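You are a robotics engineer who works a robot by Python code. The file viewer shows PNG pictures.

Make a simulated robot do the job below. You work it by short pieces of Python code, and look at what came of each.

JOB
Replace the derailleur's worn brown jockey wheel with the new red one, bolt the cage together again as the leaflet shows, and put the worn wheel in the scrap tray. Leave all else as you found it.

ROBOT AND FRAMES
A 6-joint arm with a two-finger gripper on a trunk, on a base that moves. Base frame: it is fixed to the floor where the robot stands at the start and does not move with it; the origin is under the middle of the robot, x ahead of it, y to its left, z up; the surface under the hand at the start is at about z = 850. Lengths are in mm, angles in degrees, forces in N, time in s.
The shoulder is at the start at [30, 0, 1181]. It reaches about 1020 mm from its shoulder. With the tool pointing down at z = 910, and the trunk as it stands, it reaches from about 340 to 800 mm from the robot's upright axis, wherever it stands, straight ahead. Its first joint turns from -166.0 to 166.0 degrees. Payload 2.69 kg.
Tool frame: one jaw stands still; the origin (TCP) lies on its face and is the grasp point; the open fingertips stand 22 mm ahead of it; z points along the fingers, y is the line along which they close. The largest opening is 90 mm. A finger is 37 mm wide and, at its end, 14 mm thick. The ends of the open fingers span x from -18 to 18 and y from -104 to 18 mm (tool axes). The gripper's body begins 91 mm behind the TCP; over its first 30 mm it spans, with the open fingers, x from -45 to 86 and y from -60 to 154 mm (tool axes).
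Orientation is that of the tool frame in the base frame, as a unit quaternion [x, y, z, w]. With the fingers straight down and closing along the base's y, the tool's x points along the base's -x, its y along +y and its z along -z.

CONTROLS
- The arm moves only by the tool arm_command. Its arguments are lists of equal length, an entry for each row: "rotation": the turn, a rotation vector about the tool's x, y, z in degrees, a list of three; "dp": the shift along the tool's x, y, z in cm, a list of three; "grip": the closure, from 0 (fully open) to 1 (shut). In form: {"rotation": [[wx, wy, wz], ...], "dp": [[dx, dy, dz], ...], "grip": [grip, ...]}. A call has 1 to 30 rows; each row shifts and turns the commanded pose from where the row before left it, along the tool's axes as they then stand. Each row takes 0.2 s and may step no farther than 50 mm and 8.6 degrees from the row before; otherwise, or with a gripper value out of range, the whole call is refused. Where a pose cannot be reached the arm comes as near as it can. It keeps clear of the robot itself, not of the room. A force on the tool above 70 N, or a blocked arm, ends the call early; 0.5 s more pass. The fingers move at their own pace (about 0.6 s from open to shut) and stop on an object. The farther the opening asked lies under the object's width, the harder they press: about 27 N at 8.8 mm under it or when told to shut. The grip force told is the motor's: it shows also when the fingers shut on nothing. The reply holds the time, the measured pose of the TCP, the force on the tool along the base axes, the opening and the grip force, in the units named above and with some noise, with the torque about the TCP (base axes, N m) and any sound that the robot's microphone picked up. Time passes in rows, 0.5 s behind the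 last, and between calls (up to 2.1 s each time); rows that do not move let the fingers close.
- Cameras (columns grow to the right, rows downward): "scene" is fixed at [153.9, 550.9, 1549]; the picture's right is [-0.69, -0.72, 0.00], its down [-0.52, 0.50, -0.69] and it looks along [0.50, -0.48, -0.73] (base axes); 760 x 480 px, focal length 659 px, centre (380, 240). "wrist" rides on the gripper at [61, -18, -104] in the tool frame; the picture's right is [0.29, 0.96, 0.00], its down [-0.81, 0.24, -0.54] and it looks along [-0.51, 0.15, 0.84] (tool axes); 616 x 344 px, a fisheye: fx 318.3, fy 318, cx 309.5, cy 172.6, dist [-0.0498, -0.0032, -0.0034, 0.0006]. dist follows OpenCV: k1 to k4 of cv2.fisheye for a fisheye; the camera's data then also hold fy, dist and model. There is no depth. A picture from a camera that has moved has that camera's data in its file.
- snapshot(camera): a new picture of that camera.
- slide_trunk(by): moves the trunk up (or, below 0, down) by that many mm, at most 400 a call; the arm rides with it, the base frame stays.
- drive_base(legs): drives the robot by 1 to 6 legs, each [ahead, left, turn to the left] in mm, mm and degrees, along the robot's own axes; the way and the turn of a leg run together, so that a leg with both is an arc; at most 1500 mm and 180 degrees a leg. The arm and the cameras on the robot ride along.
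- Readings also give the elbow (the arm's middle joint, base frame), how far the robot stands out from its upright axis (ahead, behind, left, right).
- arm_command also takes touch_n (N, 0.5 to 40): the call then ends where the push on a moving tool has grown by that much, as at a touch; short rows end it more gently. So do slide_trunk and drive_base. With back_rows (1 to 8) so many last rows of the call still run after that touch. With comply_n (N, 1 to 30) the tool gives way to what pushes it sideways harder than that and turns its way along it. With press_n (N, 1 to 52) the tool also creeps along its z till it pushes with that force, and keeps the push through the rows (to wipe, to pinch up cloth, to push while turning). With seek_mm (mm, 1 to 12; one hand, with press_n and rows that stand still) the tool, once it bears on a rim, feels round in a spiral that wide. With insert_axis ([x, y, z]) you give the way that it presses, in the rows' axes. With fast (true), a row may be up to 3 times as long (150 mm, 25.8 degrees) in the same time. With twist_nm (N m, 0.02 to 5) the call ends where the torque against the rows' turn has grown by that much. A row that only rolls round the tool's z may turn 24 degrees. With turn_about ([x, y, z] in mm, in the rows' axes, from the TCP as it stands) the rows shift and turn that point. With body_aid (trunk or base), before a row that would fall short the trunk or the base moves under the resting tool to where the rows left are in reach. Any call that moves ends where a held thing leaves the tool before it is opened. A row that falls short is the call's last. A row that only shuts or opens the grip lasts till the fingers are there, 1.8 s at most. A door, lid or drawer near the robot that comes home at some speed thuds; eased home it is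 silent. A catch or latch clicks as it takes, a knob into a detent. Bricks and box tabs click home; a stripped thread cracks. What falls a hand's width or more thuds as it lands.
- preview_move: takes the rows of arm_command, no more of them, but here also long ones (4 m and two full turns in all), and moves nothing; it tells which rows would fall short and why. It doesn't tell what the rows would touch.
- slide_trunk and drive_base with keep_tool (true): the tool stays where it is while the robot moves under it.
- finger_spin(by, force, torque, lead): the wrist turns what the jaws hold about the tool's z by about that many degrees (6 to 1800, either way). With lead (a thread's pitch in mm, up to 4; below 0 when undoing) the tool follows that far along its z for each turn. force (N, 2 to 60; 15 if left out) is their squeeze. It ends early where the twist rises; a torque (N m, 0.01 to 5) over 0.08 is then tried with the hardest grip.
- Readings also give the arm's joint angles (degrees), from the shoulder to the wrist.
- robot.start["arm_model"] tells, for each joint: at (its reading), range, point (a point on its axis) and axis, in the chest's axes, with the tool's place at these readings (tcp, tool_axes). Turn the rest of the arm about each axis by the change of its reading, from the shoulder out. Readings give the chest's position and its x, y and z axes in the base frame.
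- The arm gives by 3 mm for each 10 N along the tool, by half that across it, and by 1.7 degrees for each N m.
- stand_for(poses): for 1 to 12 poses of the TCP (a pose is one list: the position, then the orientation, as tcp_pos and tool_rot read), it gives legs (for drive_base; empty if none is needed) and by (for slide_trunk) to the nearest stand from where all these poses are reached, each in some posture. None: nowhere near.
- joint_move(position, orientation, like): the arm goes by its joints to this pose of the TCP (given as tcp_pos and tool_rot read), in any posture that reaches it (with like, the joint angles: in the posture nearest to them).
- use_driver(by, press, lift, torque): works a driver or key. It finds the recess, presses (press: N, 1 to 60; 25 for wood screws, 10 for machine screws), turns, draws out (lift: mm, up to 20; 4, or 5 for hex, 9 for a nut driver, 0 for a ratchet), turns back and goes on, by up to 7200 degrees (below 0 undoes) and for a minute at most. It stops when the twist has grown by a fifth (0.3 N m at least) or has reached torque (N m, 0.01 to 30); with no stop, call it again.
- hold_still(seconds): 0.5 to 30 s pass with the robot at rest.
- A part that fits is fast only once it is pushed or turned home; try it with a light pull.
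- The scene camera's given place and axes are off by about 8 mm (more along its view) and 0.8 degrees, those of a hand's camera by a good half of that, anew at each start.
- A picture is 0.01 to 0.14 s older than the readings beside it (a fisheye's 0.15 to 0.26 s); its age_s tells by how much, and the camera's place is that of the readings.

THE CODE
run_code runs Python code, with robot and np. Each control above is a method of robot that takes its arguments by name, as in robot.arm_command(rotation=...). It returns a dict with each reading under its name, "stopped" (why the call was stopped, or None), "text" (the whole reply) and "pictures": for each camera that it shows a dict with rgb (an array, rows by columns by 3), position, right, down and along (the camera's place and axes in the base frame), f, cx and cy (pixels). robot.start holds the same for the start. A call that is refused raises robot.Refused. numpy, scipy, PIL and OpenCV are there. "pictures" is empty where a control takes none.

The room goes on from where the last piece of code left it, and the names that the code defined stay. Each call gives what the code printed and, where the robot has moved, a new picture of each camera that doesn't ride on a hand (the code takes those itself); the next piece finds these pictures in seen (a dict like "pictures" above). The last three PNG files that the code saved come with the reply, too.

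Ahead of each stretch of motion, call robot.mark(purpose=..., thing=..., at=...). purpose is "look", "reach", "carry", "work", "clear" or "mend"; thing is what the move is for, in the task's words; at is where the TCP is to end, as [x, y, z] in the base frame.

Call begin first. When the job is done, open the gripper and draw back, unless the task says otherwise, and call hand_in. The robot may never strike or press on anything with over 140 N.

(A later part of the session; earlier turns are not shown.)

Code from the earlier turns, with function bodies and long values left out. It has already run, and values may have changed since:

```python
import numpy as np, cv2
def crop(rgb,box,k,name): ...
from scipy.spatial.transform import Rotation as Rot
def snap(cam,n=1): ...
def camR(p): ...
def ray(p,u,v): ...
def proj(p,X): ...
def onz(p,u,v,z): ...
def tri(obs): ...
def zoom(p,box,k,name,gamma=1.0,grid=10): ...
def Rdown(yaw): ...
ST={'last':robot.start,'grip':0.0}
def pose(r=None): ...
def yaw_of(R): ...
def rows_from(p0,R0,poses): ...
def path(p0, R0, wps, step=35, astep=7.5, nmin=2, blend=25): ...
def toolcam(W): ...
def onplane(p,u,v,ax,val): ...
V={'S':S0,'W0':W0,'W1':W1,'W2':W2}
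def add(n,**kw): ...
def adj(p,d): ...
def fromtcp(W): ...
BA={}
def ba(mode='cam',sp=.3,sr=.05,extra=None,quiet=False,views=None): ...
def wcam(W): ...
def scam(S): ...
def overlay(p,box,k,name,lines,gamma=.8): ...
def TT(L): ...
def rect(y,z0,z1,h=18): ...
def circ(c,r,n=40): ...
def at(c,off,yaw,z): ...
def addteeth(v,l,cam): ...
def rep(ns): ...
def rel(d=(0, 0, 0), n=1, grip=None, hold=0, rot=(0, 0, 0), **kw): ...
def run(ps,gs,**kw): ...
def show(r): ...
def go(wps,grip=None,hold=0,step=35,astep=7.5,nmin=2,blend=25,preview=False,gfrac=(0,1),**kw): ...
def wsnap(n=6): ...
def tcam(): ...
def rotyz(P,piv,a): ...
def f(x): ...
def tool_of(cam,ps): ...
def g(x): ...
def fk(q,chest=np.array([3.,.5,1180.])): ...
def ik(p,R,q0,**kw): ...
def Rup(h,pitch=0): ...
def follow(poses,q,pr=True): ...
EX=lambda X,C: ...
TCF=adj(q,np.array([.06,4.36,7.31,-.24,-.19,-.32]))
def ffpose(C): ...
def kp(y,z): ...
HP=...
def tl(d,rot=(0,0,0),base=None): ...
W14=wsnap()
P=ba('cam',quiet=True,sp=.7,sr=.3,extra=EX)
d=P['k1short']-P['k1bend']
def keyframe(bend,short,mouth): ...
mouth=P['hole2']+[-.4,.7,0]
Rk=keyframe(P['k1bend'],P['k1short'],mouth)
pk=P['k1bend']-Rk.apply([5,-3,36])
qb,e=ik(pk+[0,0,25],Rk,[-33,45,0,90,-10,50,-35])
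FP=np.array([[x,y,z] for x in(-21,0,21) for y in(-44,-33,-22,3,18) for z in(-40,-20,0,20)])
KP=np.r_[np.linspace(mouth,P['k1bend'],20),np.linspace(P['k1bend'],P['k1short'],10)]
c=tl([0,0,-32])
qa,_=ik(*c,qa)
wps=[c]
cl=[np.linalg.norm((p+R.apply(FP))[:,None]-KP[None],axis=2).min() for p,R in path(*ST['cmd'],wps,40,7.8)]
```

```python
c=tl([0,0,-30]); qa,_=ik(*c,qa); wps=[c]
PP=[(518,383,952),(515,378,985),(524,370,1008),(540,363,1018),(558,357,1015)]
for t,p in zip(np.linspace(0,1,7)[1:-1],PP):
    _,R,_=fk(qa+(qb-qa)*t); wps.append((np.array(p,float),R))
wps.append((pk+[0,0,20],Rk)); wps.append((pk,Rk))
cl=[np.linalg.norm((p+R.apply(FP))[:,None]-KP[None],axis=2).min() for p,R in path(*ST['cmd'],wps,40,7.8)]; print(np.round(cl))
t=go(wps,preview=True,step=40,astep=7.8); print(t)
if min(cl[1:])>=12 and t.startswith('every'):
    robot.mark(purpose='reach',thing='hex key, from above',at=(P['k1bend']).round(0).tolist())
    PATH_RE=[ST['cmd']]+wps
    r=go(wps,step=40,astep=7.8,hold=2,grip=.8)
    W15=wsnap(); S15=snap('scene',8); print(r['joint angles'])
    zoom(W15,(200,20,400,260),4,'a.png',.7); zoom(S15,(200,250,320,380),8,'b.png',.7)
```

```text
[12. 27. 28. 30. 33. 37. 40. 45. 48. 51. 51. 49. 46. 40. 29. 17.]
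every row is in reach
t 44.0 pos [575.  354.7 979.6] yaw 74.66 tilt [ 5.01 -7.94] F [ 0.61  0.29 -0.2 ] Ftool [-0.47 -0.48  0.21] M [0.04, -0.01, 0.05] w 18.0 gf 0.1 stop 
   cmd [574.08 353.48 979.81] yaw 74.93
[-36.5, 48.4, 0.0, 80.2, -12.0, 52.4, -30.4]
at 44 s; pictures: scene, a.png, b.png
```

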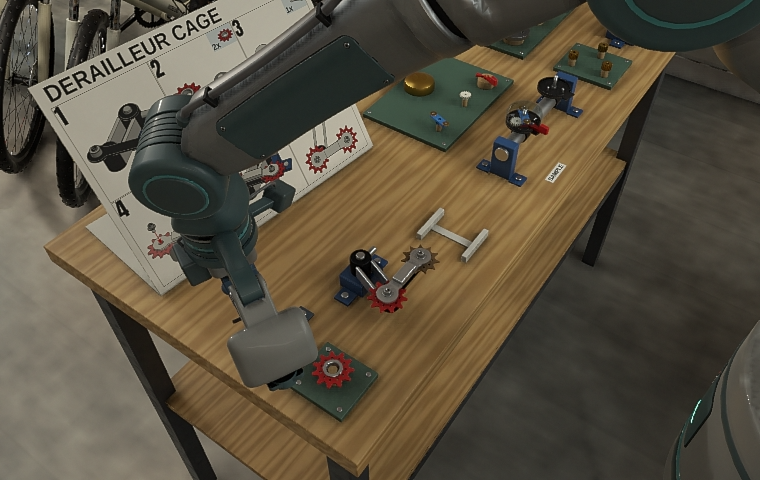

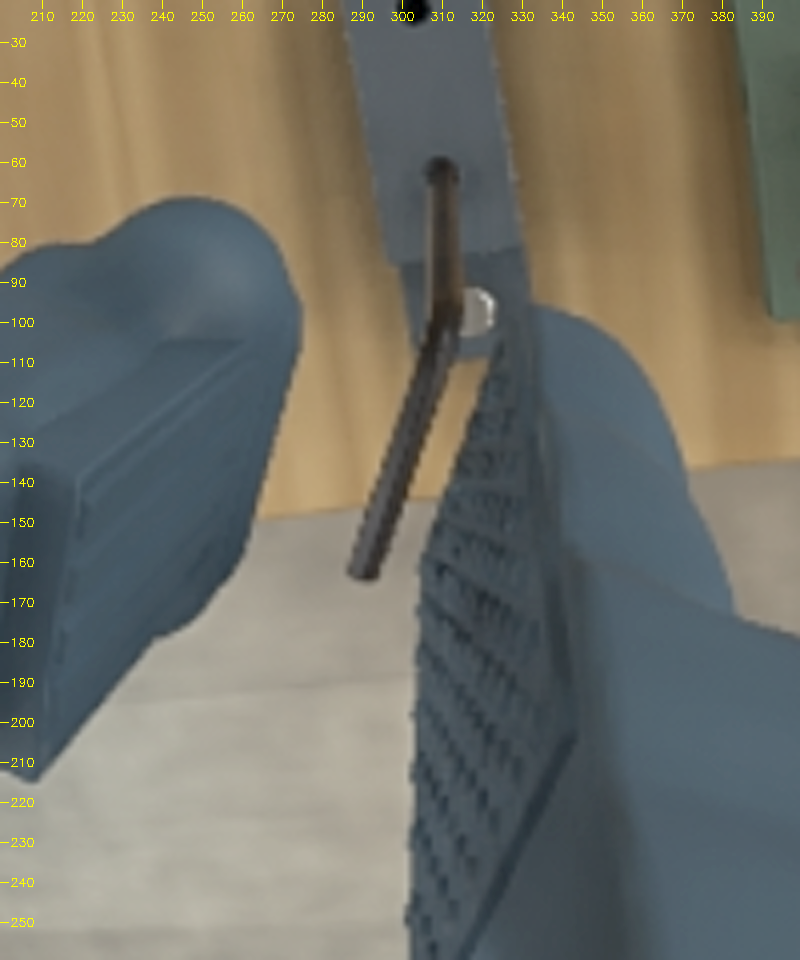

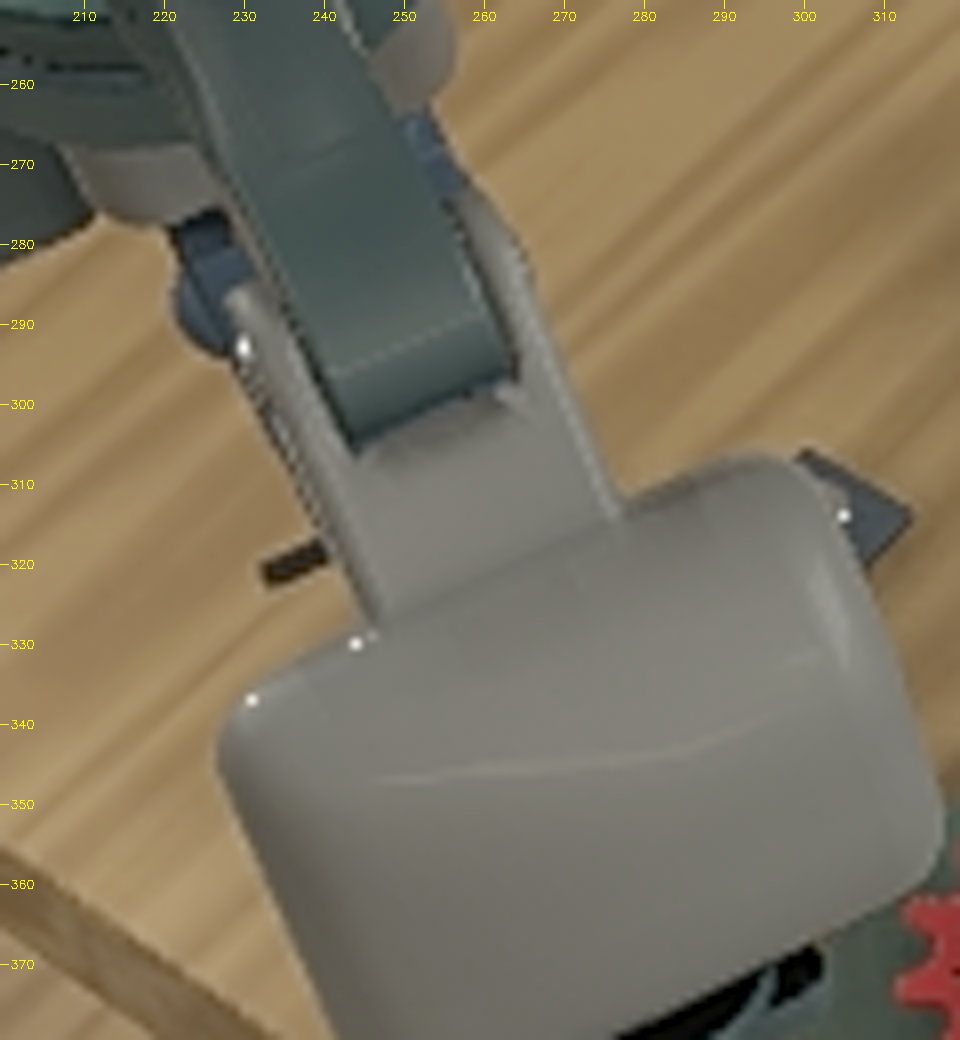

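```python
V['W15']=W15
add('hole2',W15=(309.7,62.3)); add('hole1',W15=(302.7,22)); add('hb1',W15=(296,85.5)); add('hb2',W15=(330,80.5)); add('hbolt2',W15=(316,97))
add('k1short',W15=(290.2,162.7)); add('k1bend',W15=(311.6,100))
P=ba('cam',quiet=True,sp=.7,sr=.3,extra=EX); rep(['hole2','hole1','hb1','hb2','k1short','k1bend'])
ff=ffpose(BA['C']['W15']); T=lambda X:ff[1].inv().apply(X-ff[0])
print('bend',T(P['k1bend']),'short',T(P['k1short']),'hole',T(P['hole2']),'mouth',T(P['hole2']+[-.4,.7,0]))
zoom(W15,(280,45,340,175),9,'a.png',.6)
```

```text
cam cost 71.8 scene [-1.52 -3.09 -6.22 -0.99 -0.22  0.44] wrist [-0.69  4.42  7.34 -0.13 -0.25 -0.17] +- [0.63 0.72 0.85 0.16 0.16 0.18] in tool [-7.54  1.56  3.83]
hole2 [586.97 330.03 865.61] {'S': (0.1, -0.1), 'W0': (-0.1, 0.0), 'W3': (-0.2, -0.0), 'W11': (0.2, 0.1), 'W14': (-0.0, 0.0), 'W15': (-0.1, 0.3)}
hole1 [592.47 300.86 865.65] {'S': (-0.2, 0.2), 'W0': (-0.1, 0.2), 'W3': (0.2, 0.0), 'W15': (-0.0, -0.2)}
hb1 [595.74 346.7  864.91] {'S': (-0.4, -0.7), 'W11': (0.2, 0.1), 'W14': (-0.7, -0.0), 'W15': (0.6, -0.3)}
hb2 [572.66 342.43 865.17] {'S': (0.4, 0.4), 'W11': (0.4, 0.1), 'W14': (-0.3, -0.1), 'W15': (-0.3, 0.2)}
k1short [588.24 373.36 942.44] {'S': (-0.4, -0.2), 'W14': (-0.2, -0.1), 'W15': (0.4, -0.4)}
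k1bend [578.78 341.22 945.12] {'S': (0.4, -0.1), 'W14': (0.5, 0.3), 'W15': (-0.7, 0.6)}
bend [ 7.14 -0.84 36.33] short [-26.45  -1.08  35.26] hole [  6.62  -1.56 117.04] mouth [  6.07  -0.99 116.9 ]
at 44 s; pictures: a.png
```

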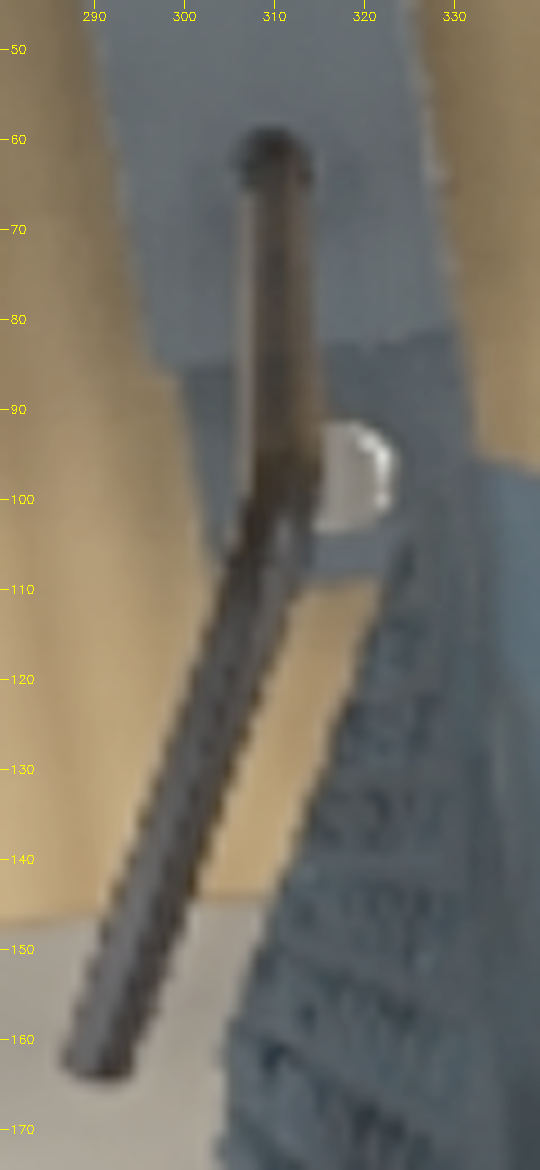

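```python
c=ST['cmd']; R2=c[1]*Rot.from_euler('y',-1,degrees=True); B=c[0]+c[1].apply([7.0,-.9,36.0])
def kb(x,y,z): return (B-R2.apply([x,y,z]),R2)
ps=[kb(5.5,-2,30),kb(5.5,-2,18),kb(5.5,-1.8,6),kb(5.5,-1,-2),kb(5.5,0,-4.5),kb(5.5,.8,-4.5)]+[kb(5.5,.9,-4.5)]*7
r=run(ps,[.8,.8,.8,.82,.85,.87,.89,.91,.93,.95,1,1,1])
CK1=ST['cmd']
W16=wsnap(); zoom(W16,(230,30,370,230),6,'a.png',.6)
```

```text
t 52.2 pos [580.9 345.9 941.8] yaw 75.07 tilt [ 5.46 -6.77] F [-0.84  0.45  0.57] Ftool [-0.16  0.85 -0.7 ] M [0.03, 0.07, -0.03] w 4.4 gf 3.8 stop 
   cmd [579.07 346.17 940.32] yaw 74.93
at 52 s; pictures: scene, a.png
```

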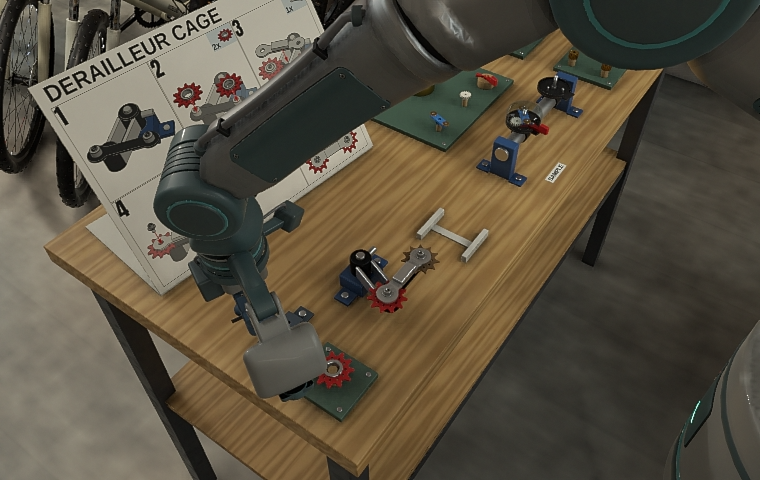

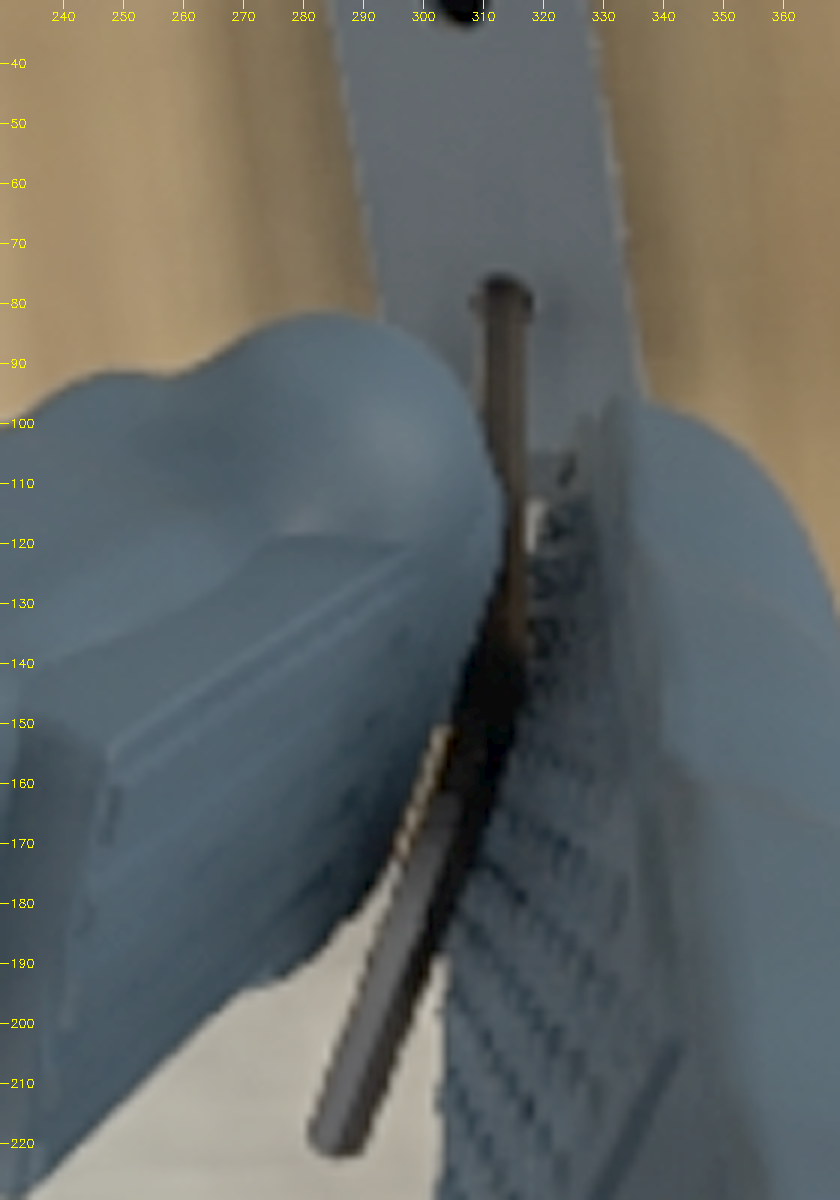

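```python
r=robot.hold_still(seconds=1); ST['last']=r; show(r)
W16=wsnap(); zoom(W16,(230,30,370,230),6,'a.png',.6)
```

```text
t 53.2 pos [580.9 345.9 941.8] yaw 75.07 tilt [ 5.46 -6.77] F [-1.23  0.39  0.54] Ftool [ 0.    1.21 -0.7 ] M [0.04, 0.08, 0.0] w 4.4 gf 4.1 stop
at 53 s; pictures: scene, a.png
```

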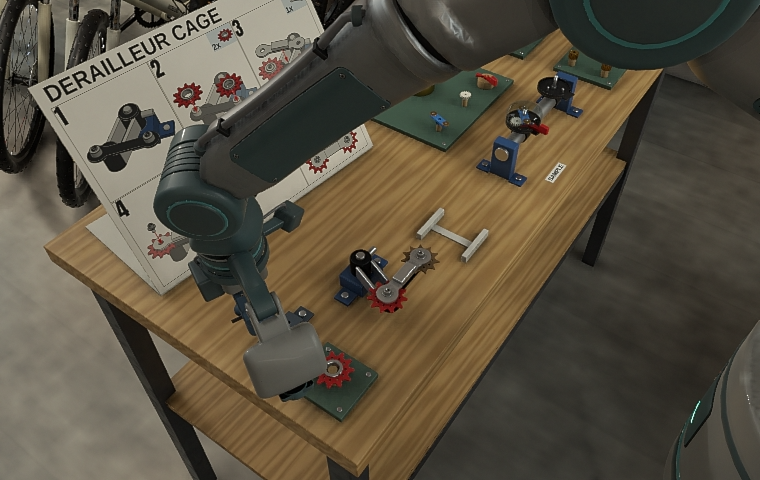

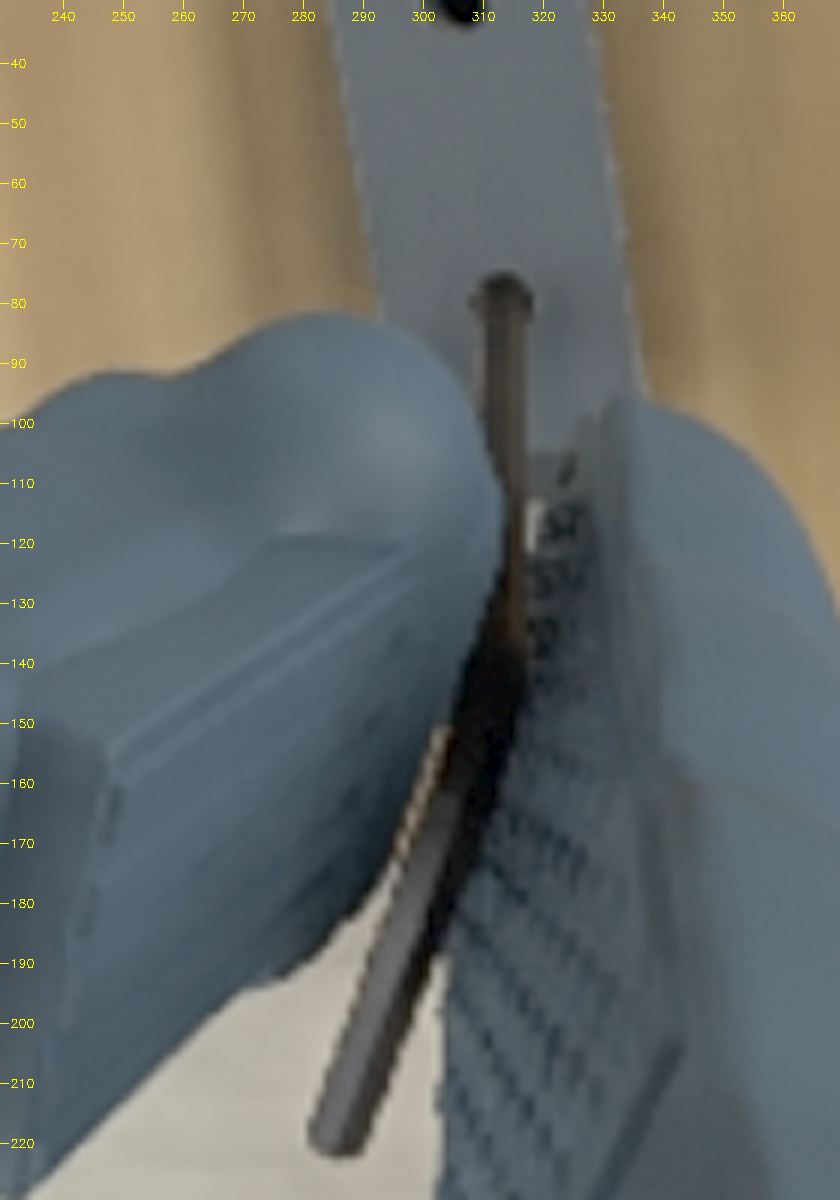

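```python
robot.mark(purpose='mend',thing='hex key, grip too weak',at=ST['cmd'][0].round(0).tolist())
c=ST['cmd']
r=run([c]*5,[.9,.9,1,1,1])
W16=wsnap(); zoom(W16,(230,30,370,230),6,'a.png',.6)
```

```text
t 54.6 pos [579.7 345.4 940. ] yaw 74.98 tilt [ 5.15 -6.56] F [-0.38 -0.05  0.15] Ftool [ 0.16  0.33 -0.18] M [-0.01, 0.07, -0.01] w 3.9 gf 24.8 stop 
   cmd [579.07 346.17 940.32] yaw 74.93
at 55 s; pictures: scene, a.png
```

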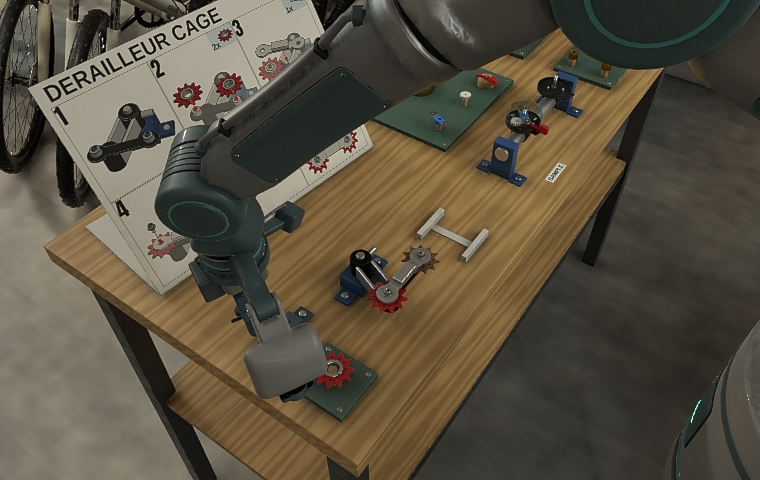

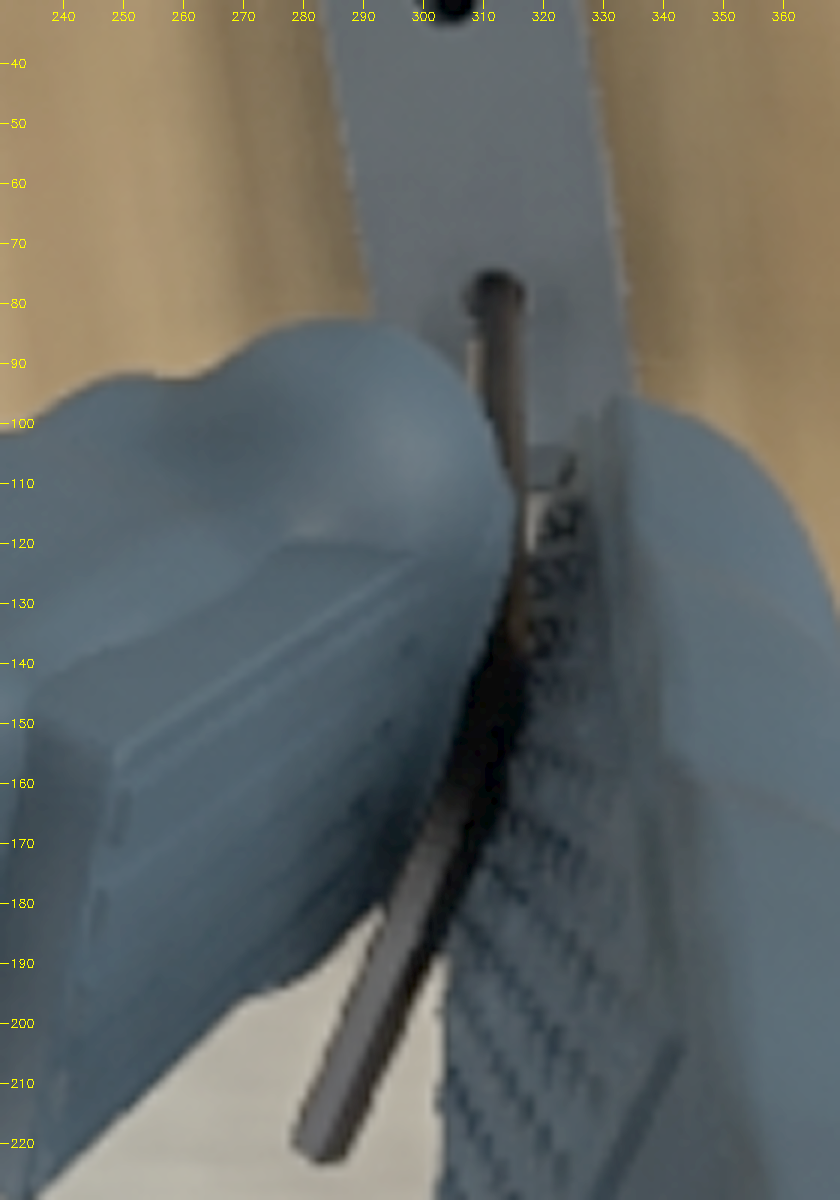

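```python
BB=np.array([521.6,133.2]); BR=np.array([507.7,205.6])
TIP=np.array([5.5,.8,87.5])
def tipat(xy,z,yaw,R=None):
    R=R or Rdown(yaw); return (np.r_[xy[:2],z]-R.apply(TIP),R)
robot.mark(purpose='carry',thing='hex key to the bolt on the red wheel',at=tipat(BR,932,30)[0].round(0).tolist())
r=go([tl([0,0,-22])],step=12)
wps=[tipat([560,300],940,62),tipat(BR+[6,14],948,36),tipat(BR,940,30)]
r=go(wps,hold=2)
W17=wsnap(); S17=snap('scene',8); print(r['joint angles'])
zoom(W17,(230,20,370,230),6,'a.png',.7); zoom(S17,(340,220,440,320),10,'b.png',.7)
```

```text
t 55.8 pos [577.9 348.2 962.3] yaw 74.97 tilt [ 5.58 -6.38] F [0.2 0.7 0.2] Ftool [-0.71 -0.04 -0.26] M [-0.01, 0.02, -0.03] w 3.9 gf 24.9 stop 
   cmd [576.98 348.79 962.06] yaw 74.93
t 58.3 pos [ 514.9  207.7 1027.7] yaw 29.91 tilt [-0.33 -0.09] F [ 0.24 -0.15  0.02] Ftool [-0.13 -0.25 -0.02] M [0.0, -0.03, -0.01] w 3.9 gf 24.4 stop 
   cmd [ 512.86  207.66 1027.5 ] yaw 30.00
[-23.2, 30.2, 0.0, 106.4, 0.0, 43.6, -6.8]
at 58 s; pictures: scene, a.png, b.png
```

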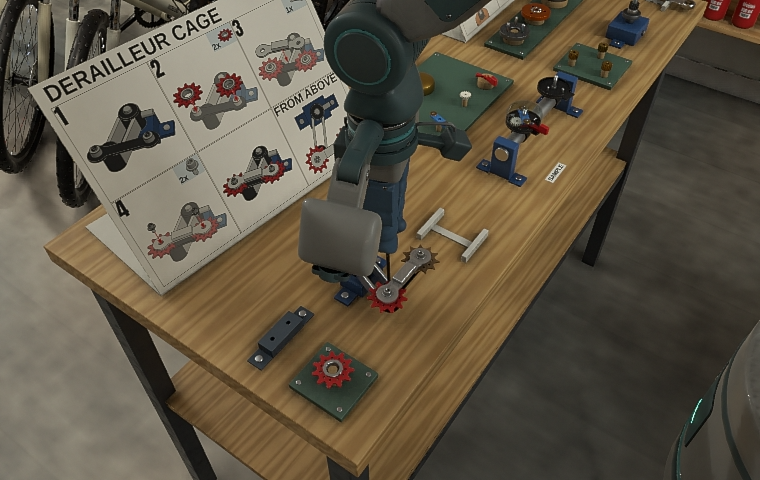

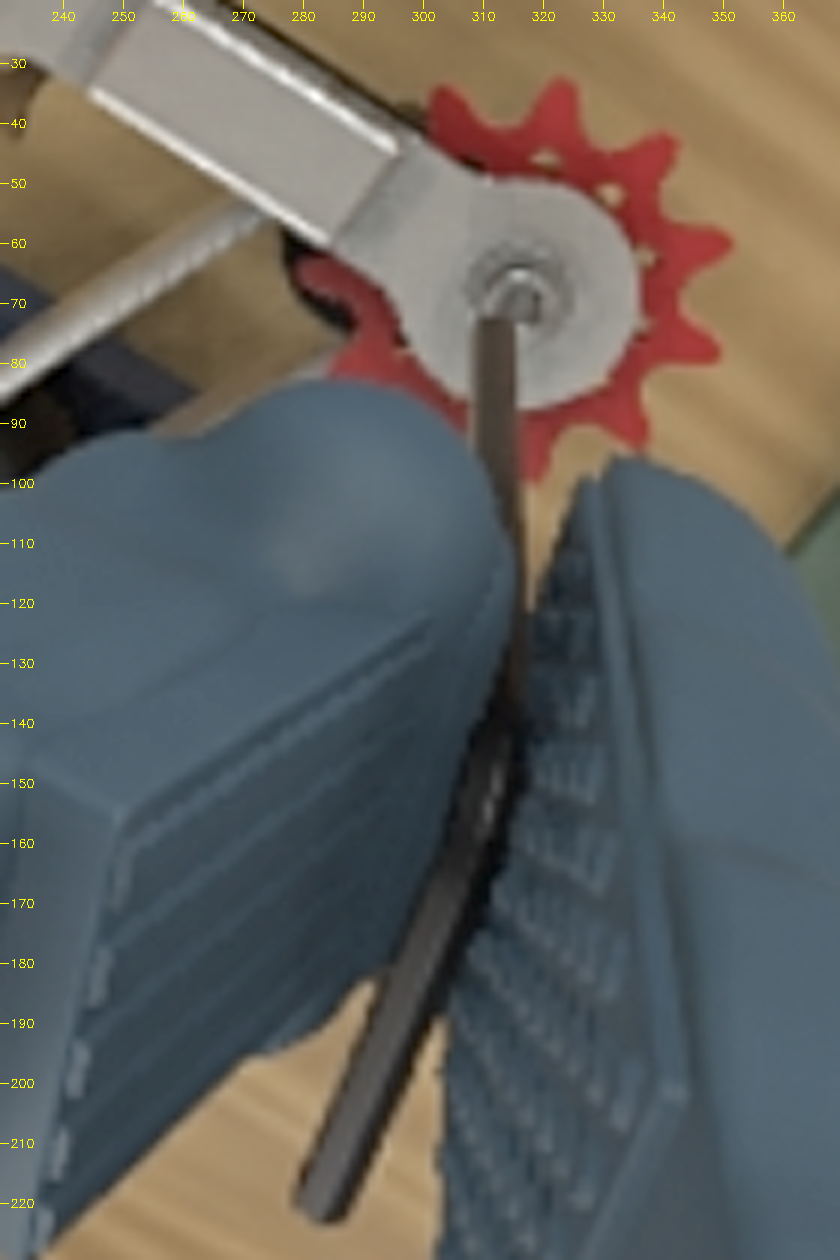

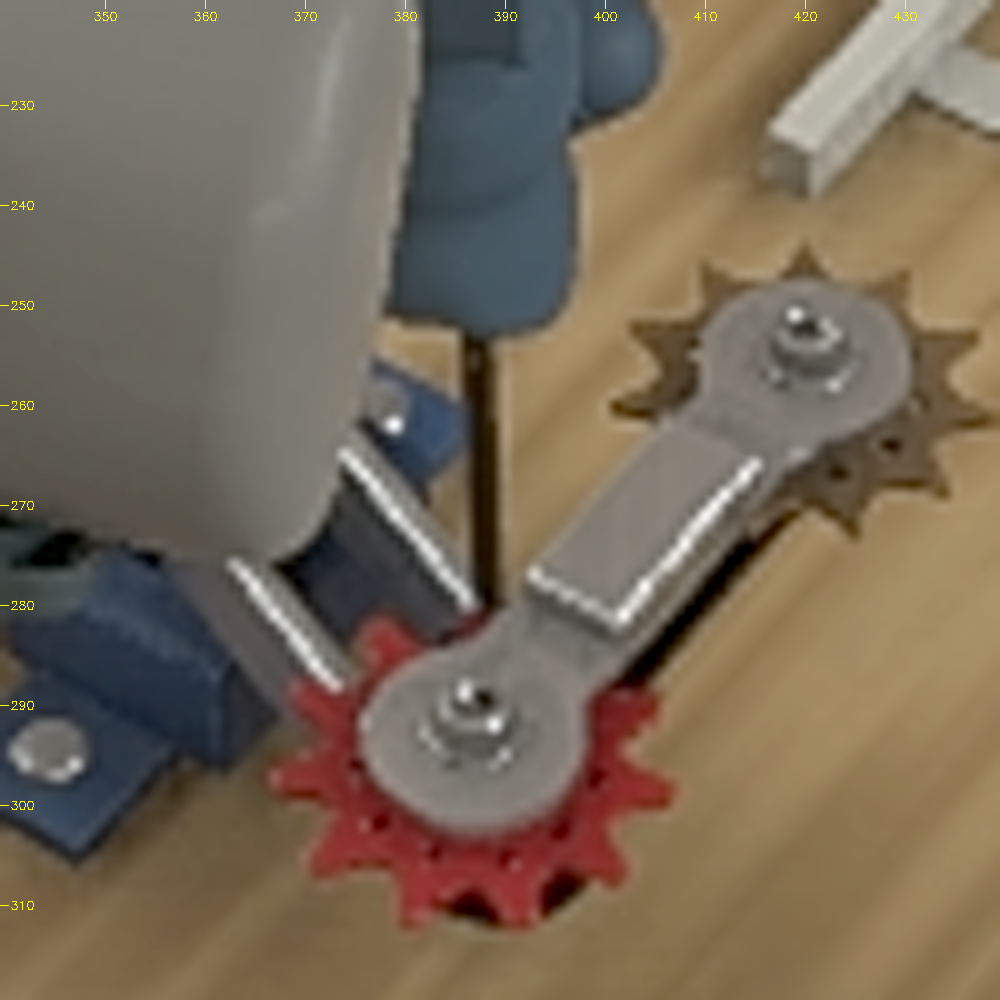

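```python
tip=onplane(TCF,311.8,75.2,2,87.5); bo=onplane(TCF,315.9,69.3,2,102.7); print(tip,bo,[onplane(TCF,*uv,2,z) for uv,z in [((312.3,90),50),((281.7,221),-4.5),((300,176),-4.5)]])
TIP=tip.copy()
d=bo-tip; d[2]=10
r=go([tl(d)],step=8,hold=2)
W18=wsnap(); S18=snap('scene',8)
zoom(W18,(280,40,350,110),12,'a.png',.8); zoom(S18,(365,255,410,305),16,'b.png',.7)
```

```text
[ 5.72  0.21 87.5 ] [  6.52   2.81 102.7 ] [array([ 8.04, -0.38, 50.  ]), array([-30.4 ,  -1.59,  -4.5 ]), array([-7.44, -0.5 , -4.5 ])]
t 59.4 pos [ 513.   209.3 1017.3] yaw 30.02 tilt [0.05 0.25] F [ 0.31 -0.1  -0.04] Ftool [-0.22 -0.24  0.04] M [-0.04, -0.01, -0.01] w 3.9 gf 24.0 stop 
   cmd [ 510.88  209.51 1017.5 ] yaw 30.00
at 59 s; pictures: scene, a.png, b.png
```

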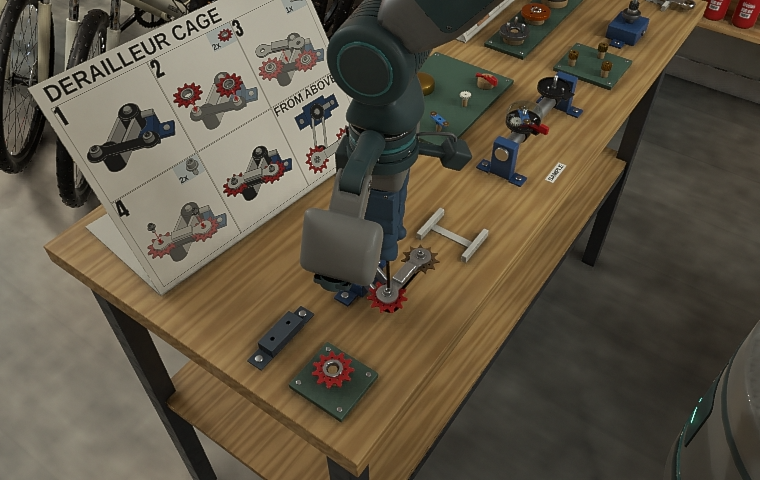

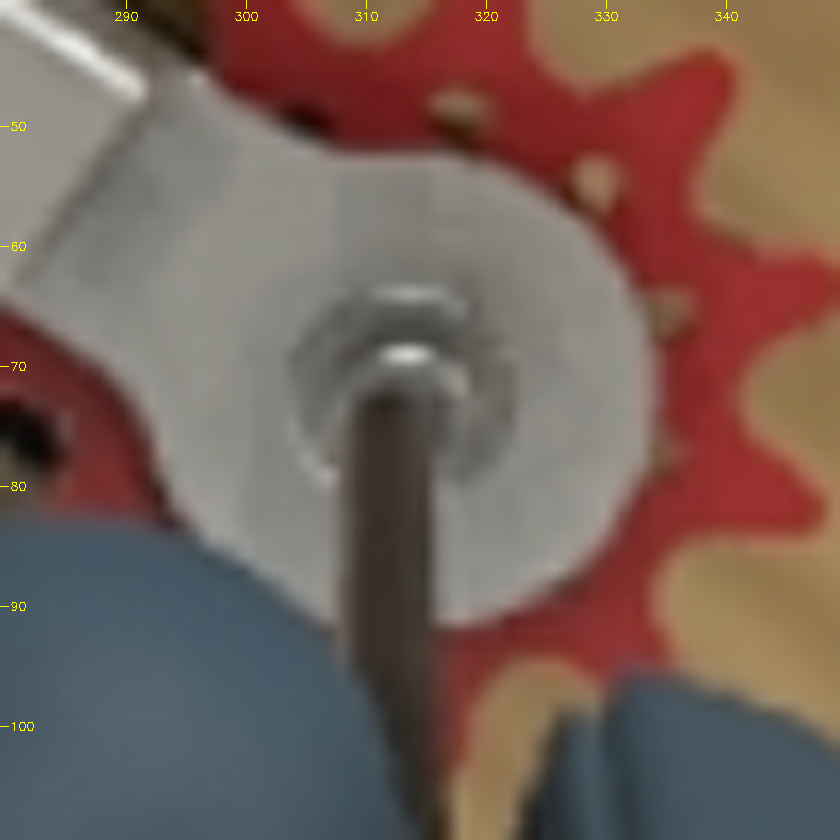

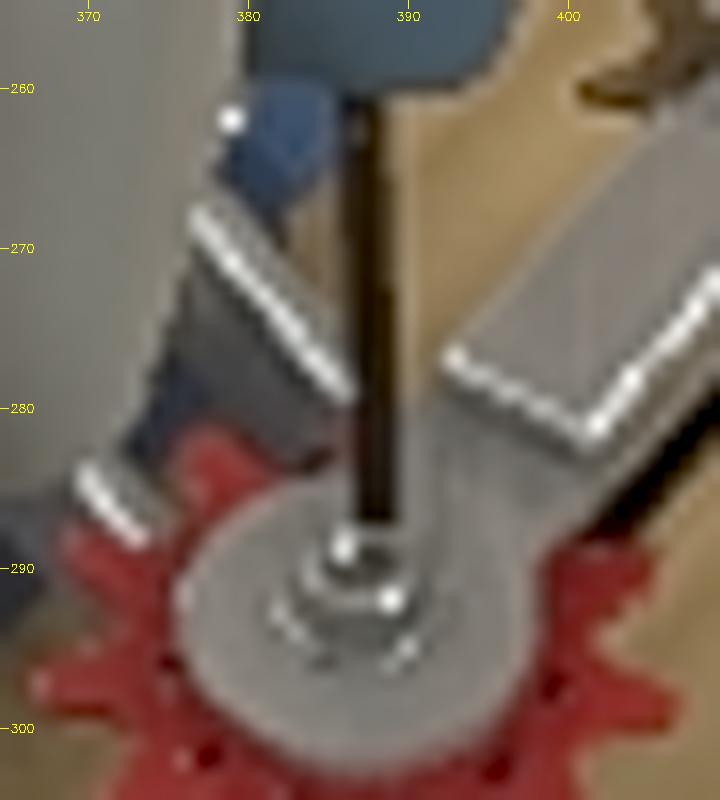

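```python
robot.mark(purpose='work',thing='undo the bolt on the red wheel',at=ST['cmd'][0].round(0).tolist())
r=robot.use_driver(by=-720,press=8,lift=5); ST['last']=r; ST['cmd']=pose(r); show(r); print(r['text'])
W19=wsnap(); S19=snap('scene',8)
zoom(W19,(230,20,370,230),6,'a.png',.7); zoom(S19,(340,220,440,320),10,'b.png',.7)
```

```text
t 122.0 pos [ 507.3  202.7 1012.1] yaw -8.28 tilt [4.42 2.32] F [-0.2  -0.14  3.78] Ftool [-0.09  0.03 -3.79] M [0.0, -0.02, 0.01] w 3.9 gf 24.8 stop the bit has found no recess
   > turned: 0.0
   > stopped: the bit has found no recess
time_s: 122.0
tcp_pos: [507.3, 202.7, 1012.1]
tool_rot: [0.073, 0.996, 0.023, 0.037]
wrist_force: [-0.3, 0.9, 0.9]
mean force: [-0.2, -0.14, 3.78]
moment: [0.0, -0.02, 0.01]
gripper_width: 3.9
grasp_force: 24.8
joint angles: [-22.8, 28.5, 0.0, 112.6, 0.6, 33.8, 30.6]
elbow: [238.1, 89.8, 1516.5]
trunk travel left (down, up): [-250.0, 290.0]
robot x, y, heading: [2.6, -0.5, -0.1]
stands out: [569.0, 270.0, 367.0, 270.0]
chest position: [3.1, 1.6, 1179.8]
chest axes: [[1.0, 0.0, -0.0029], [0.0, 1.0, -0.001], [0.0029, 0.001, 1.0]]
turned: 0.0
stopped: the bit has found no recess
at 122 s; pictures: scene, a.png, b.png
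```

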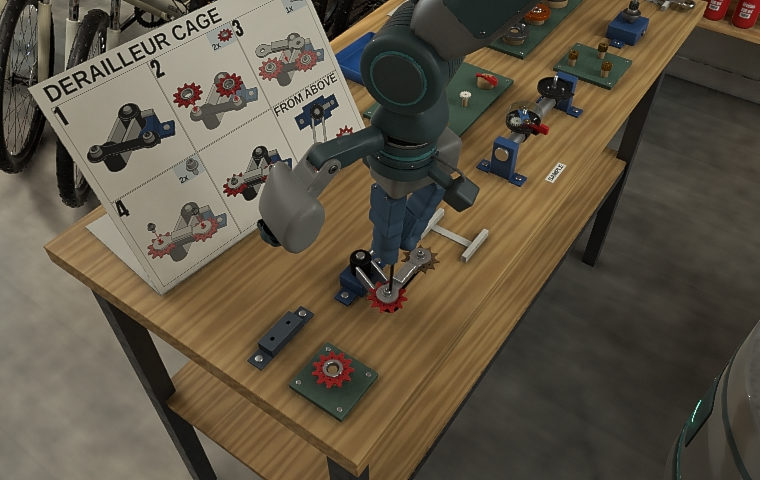

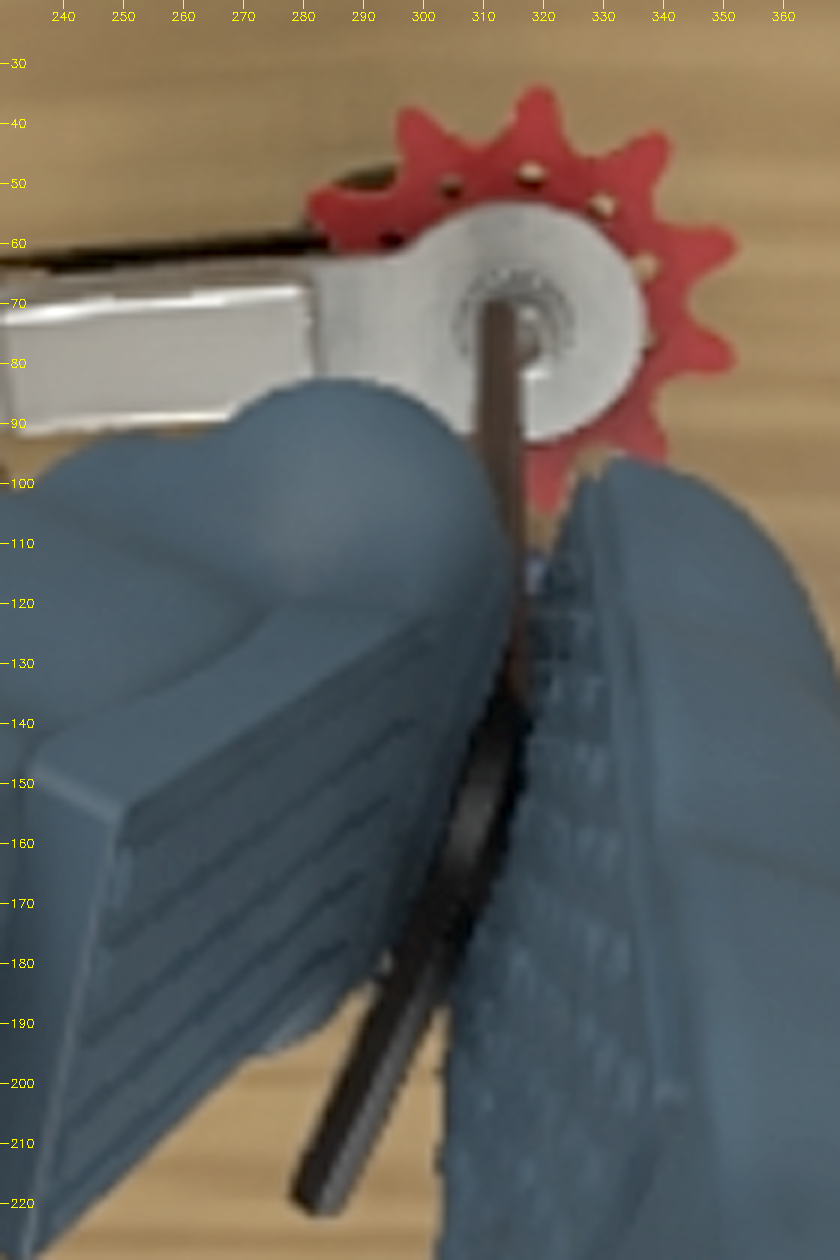

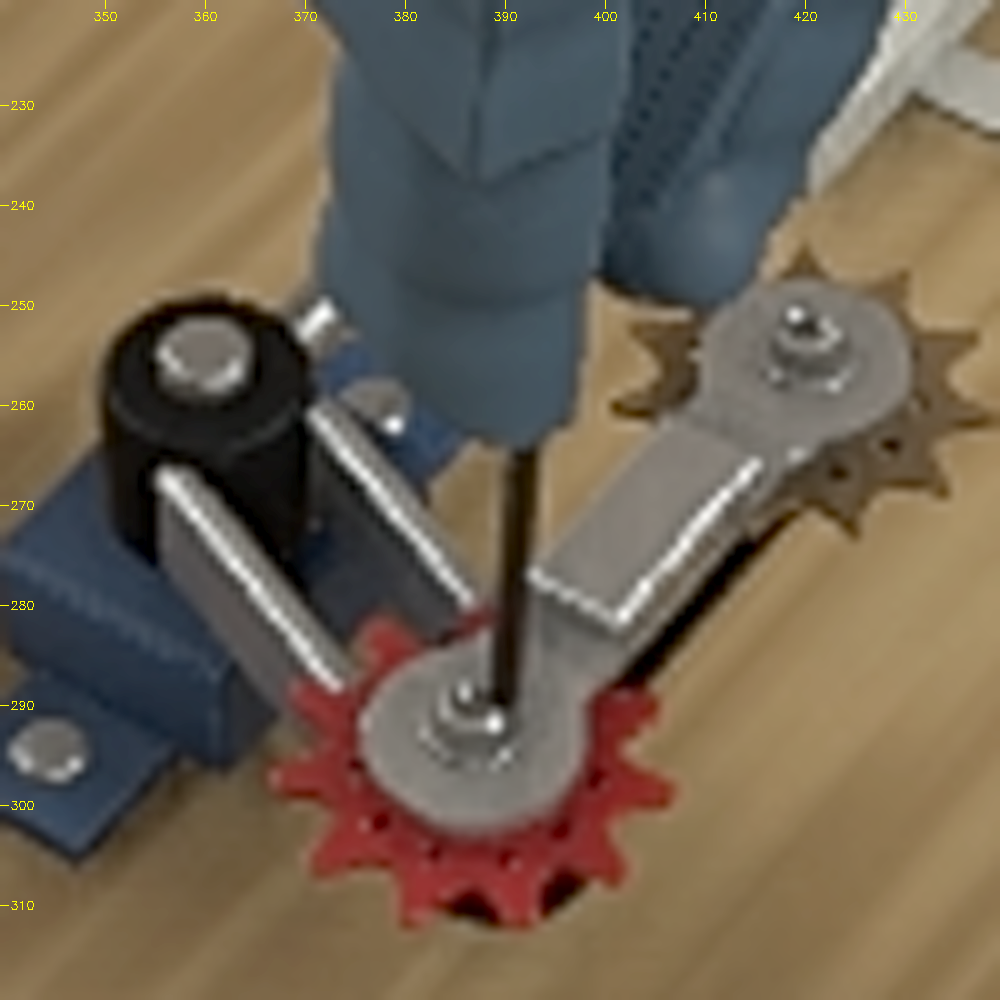

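```python
robot.mark(purpose='mend',thing='hex key over the socket of the bolt on the red wheel',at=[511,205,1015])
tip=onplane(TCF,312.3,72.5,2,87.5); bo=onplane(TCF,315.5,76.5,2,87.5); print(tip,bo)
p,R=pose(); Bw=p+R.apply(bo); print(Bw)
TIP=tip.copy(); AX=np.array([np.sin(np.radians(3)),-.005,1]); AX/=np.linalg.norm(AX)
def Rkey(yaw,ax=None):
    ax=AX if ax is None else ax
    v=np.cross(ax,[0,0,1.]); return Rdown(yaw)*Rot.from_rotvec(v/max(np.linalg.norm(v),1e-9)*np.arccos(ax[2]))
print(Rkey(0).apply(AX))
r=go([(p+[0,0,3],R),tipat(Bw,Bw[2]+2.5,0,Rkey(-8))],step=3,astep=2,blend=0,hold=2)
W20=wsnap(); S20=snap('scene',8)
zoom(W20,(280,40,350,110),12,'a.png',.8); zoom(S20,(365,255,410,305),16,'b.png',.7)
```

```text
[ 7.47 -0.01 87.5 ] [ 5.59  2.59 87.5 ]
[508.91 209.62 924.67]
[-0. -0. -1.]
t 123.5 pos [ 511.   207.4 1015.3] yaw -8.26 tilt [ 2.73 -0.31] F [-0.01 -0.42  0.41] Ftool [-0.07 -0.42 -0.41] M [-0.03, 0.03, 0.02] w 3.9 gf 24.8 stop 
   cmd [ 511.71  208.8  1014.94] yaw -7.99
at 124 s; pictures: scene, a.png, b.png
```

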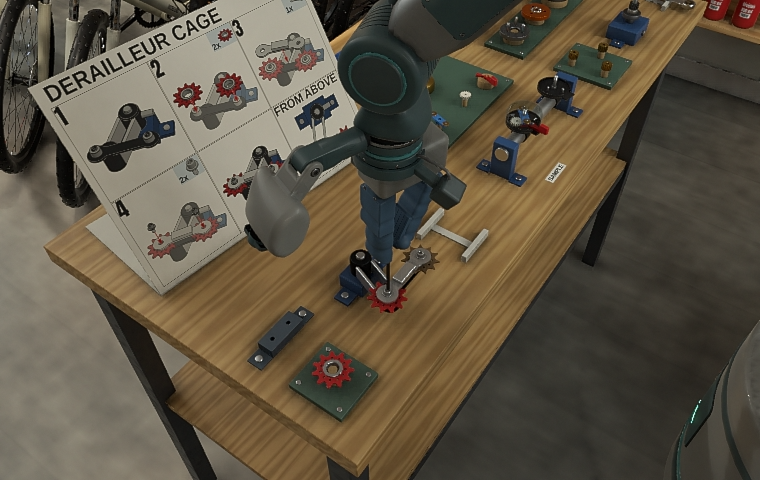

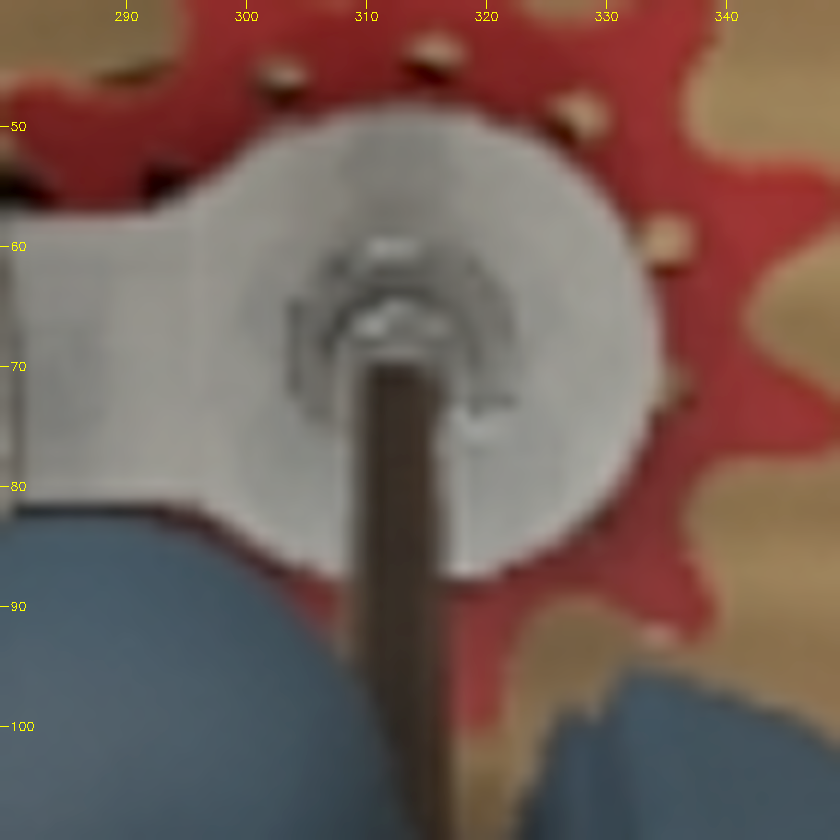

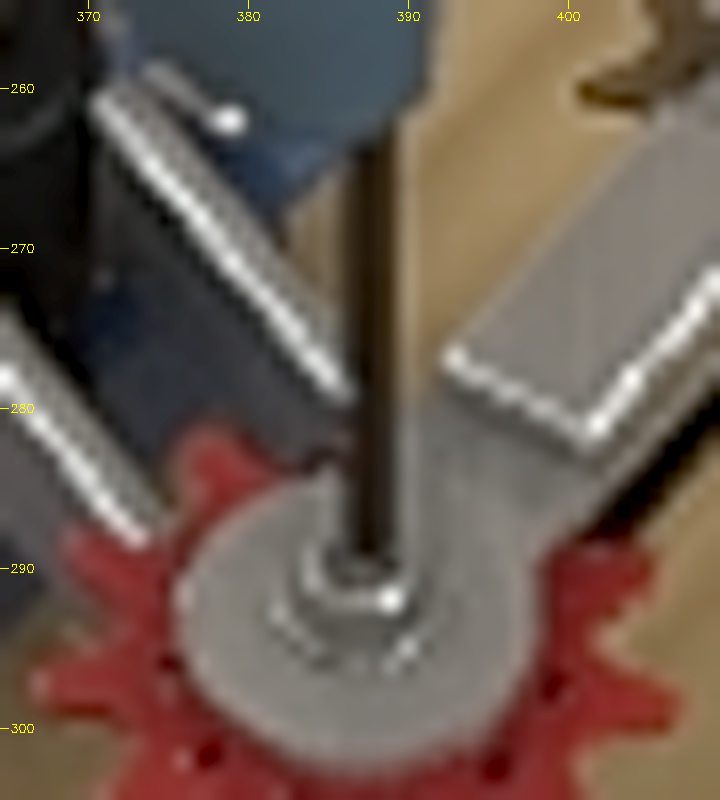

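```python
def turn(ang,n,base=None,dz=0):
    p,R=base or ST['cmd']; t=p+R.apply(TIP); out=[]
    for i in range(1,n+1):
        Rn=Rot.from_euler('z',ang*i/n,degrees=True)*R; out.append((t+[0,0,dz*i/n]-Rn.apply(TIP),Rn))
    return out
def runp(ps,**kw):
    # rows with press_n: the commanded x, y stay mine, the height is the tool's own
    r=run(ps,1,quiet=True,**kw); pm,Rm=pose(r)
    if not r['stopped']:
        p,R=ps[-1]; z=R.apply([0,0,1]); ST['cmd']=(p+z*((pm[2]-p[2])/z[2]),R)
    show(r); print('   tip',pm+Rm.apply(TIP)); return r
robot.mark(purpose='work',thing='undo the bolt on the red wheel',at=[511,208,1010])
r=go([tl([.3,0,2.2])],step=2)
r=runp([ST['cmd']]*4,press_n=4)
r=runp(turn(32,8),press_n=4)
W21=wsnap(); S21=snap('scene',8)
zoom(W21,(280,40,350,110),12,'a.png',.8); zoom(S21,(365,255,410,305),16,'b.png',.7)
```

```text
t 124.2 pos [ 511.4  207.5 1014. ] yaw -8.26 tilt [ 2.97 -0.21] F [-0.5  0.3 -0.7] Ftool [0.57 0.22 0.67] M [0.01, 0.0, 0.01] w 3.9 gf 24.7 stop 
   cmd [ 511.52  208.84 1012.73] yaw -7.99
t 125.2 pos [ 510.2  207.2 1012.9] yaw -8.26 tilt [ 2.86 -0.21] F [0.3  0.08 2.65] Ftool [-0.42  0.13 -2.63] M [-0.01, 0.09, -0.01] w 3.9 gf 24.0 stop 
   tip [507.18 207.95 925.14]
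t 127.2 pos [ 510.3  209.6 1008.7] yaw 24.02 tilt [2.55 1.24] F [-0.5  0.6  4. ] Ftool [ 0.01  0.76 -4.  ] M [0.02, 0.06, -0.05] w 3.9 gf 23.8 stop 
   tip [507.38 208.46 920.94]
at 127 s; pictures: scene, a.png, b.png
```

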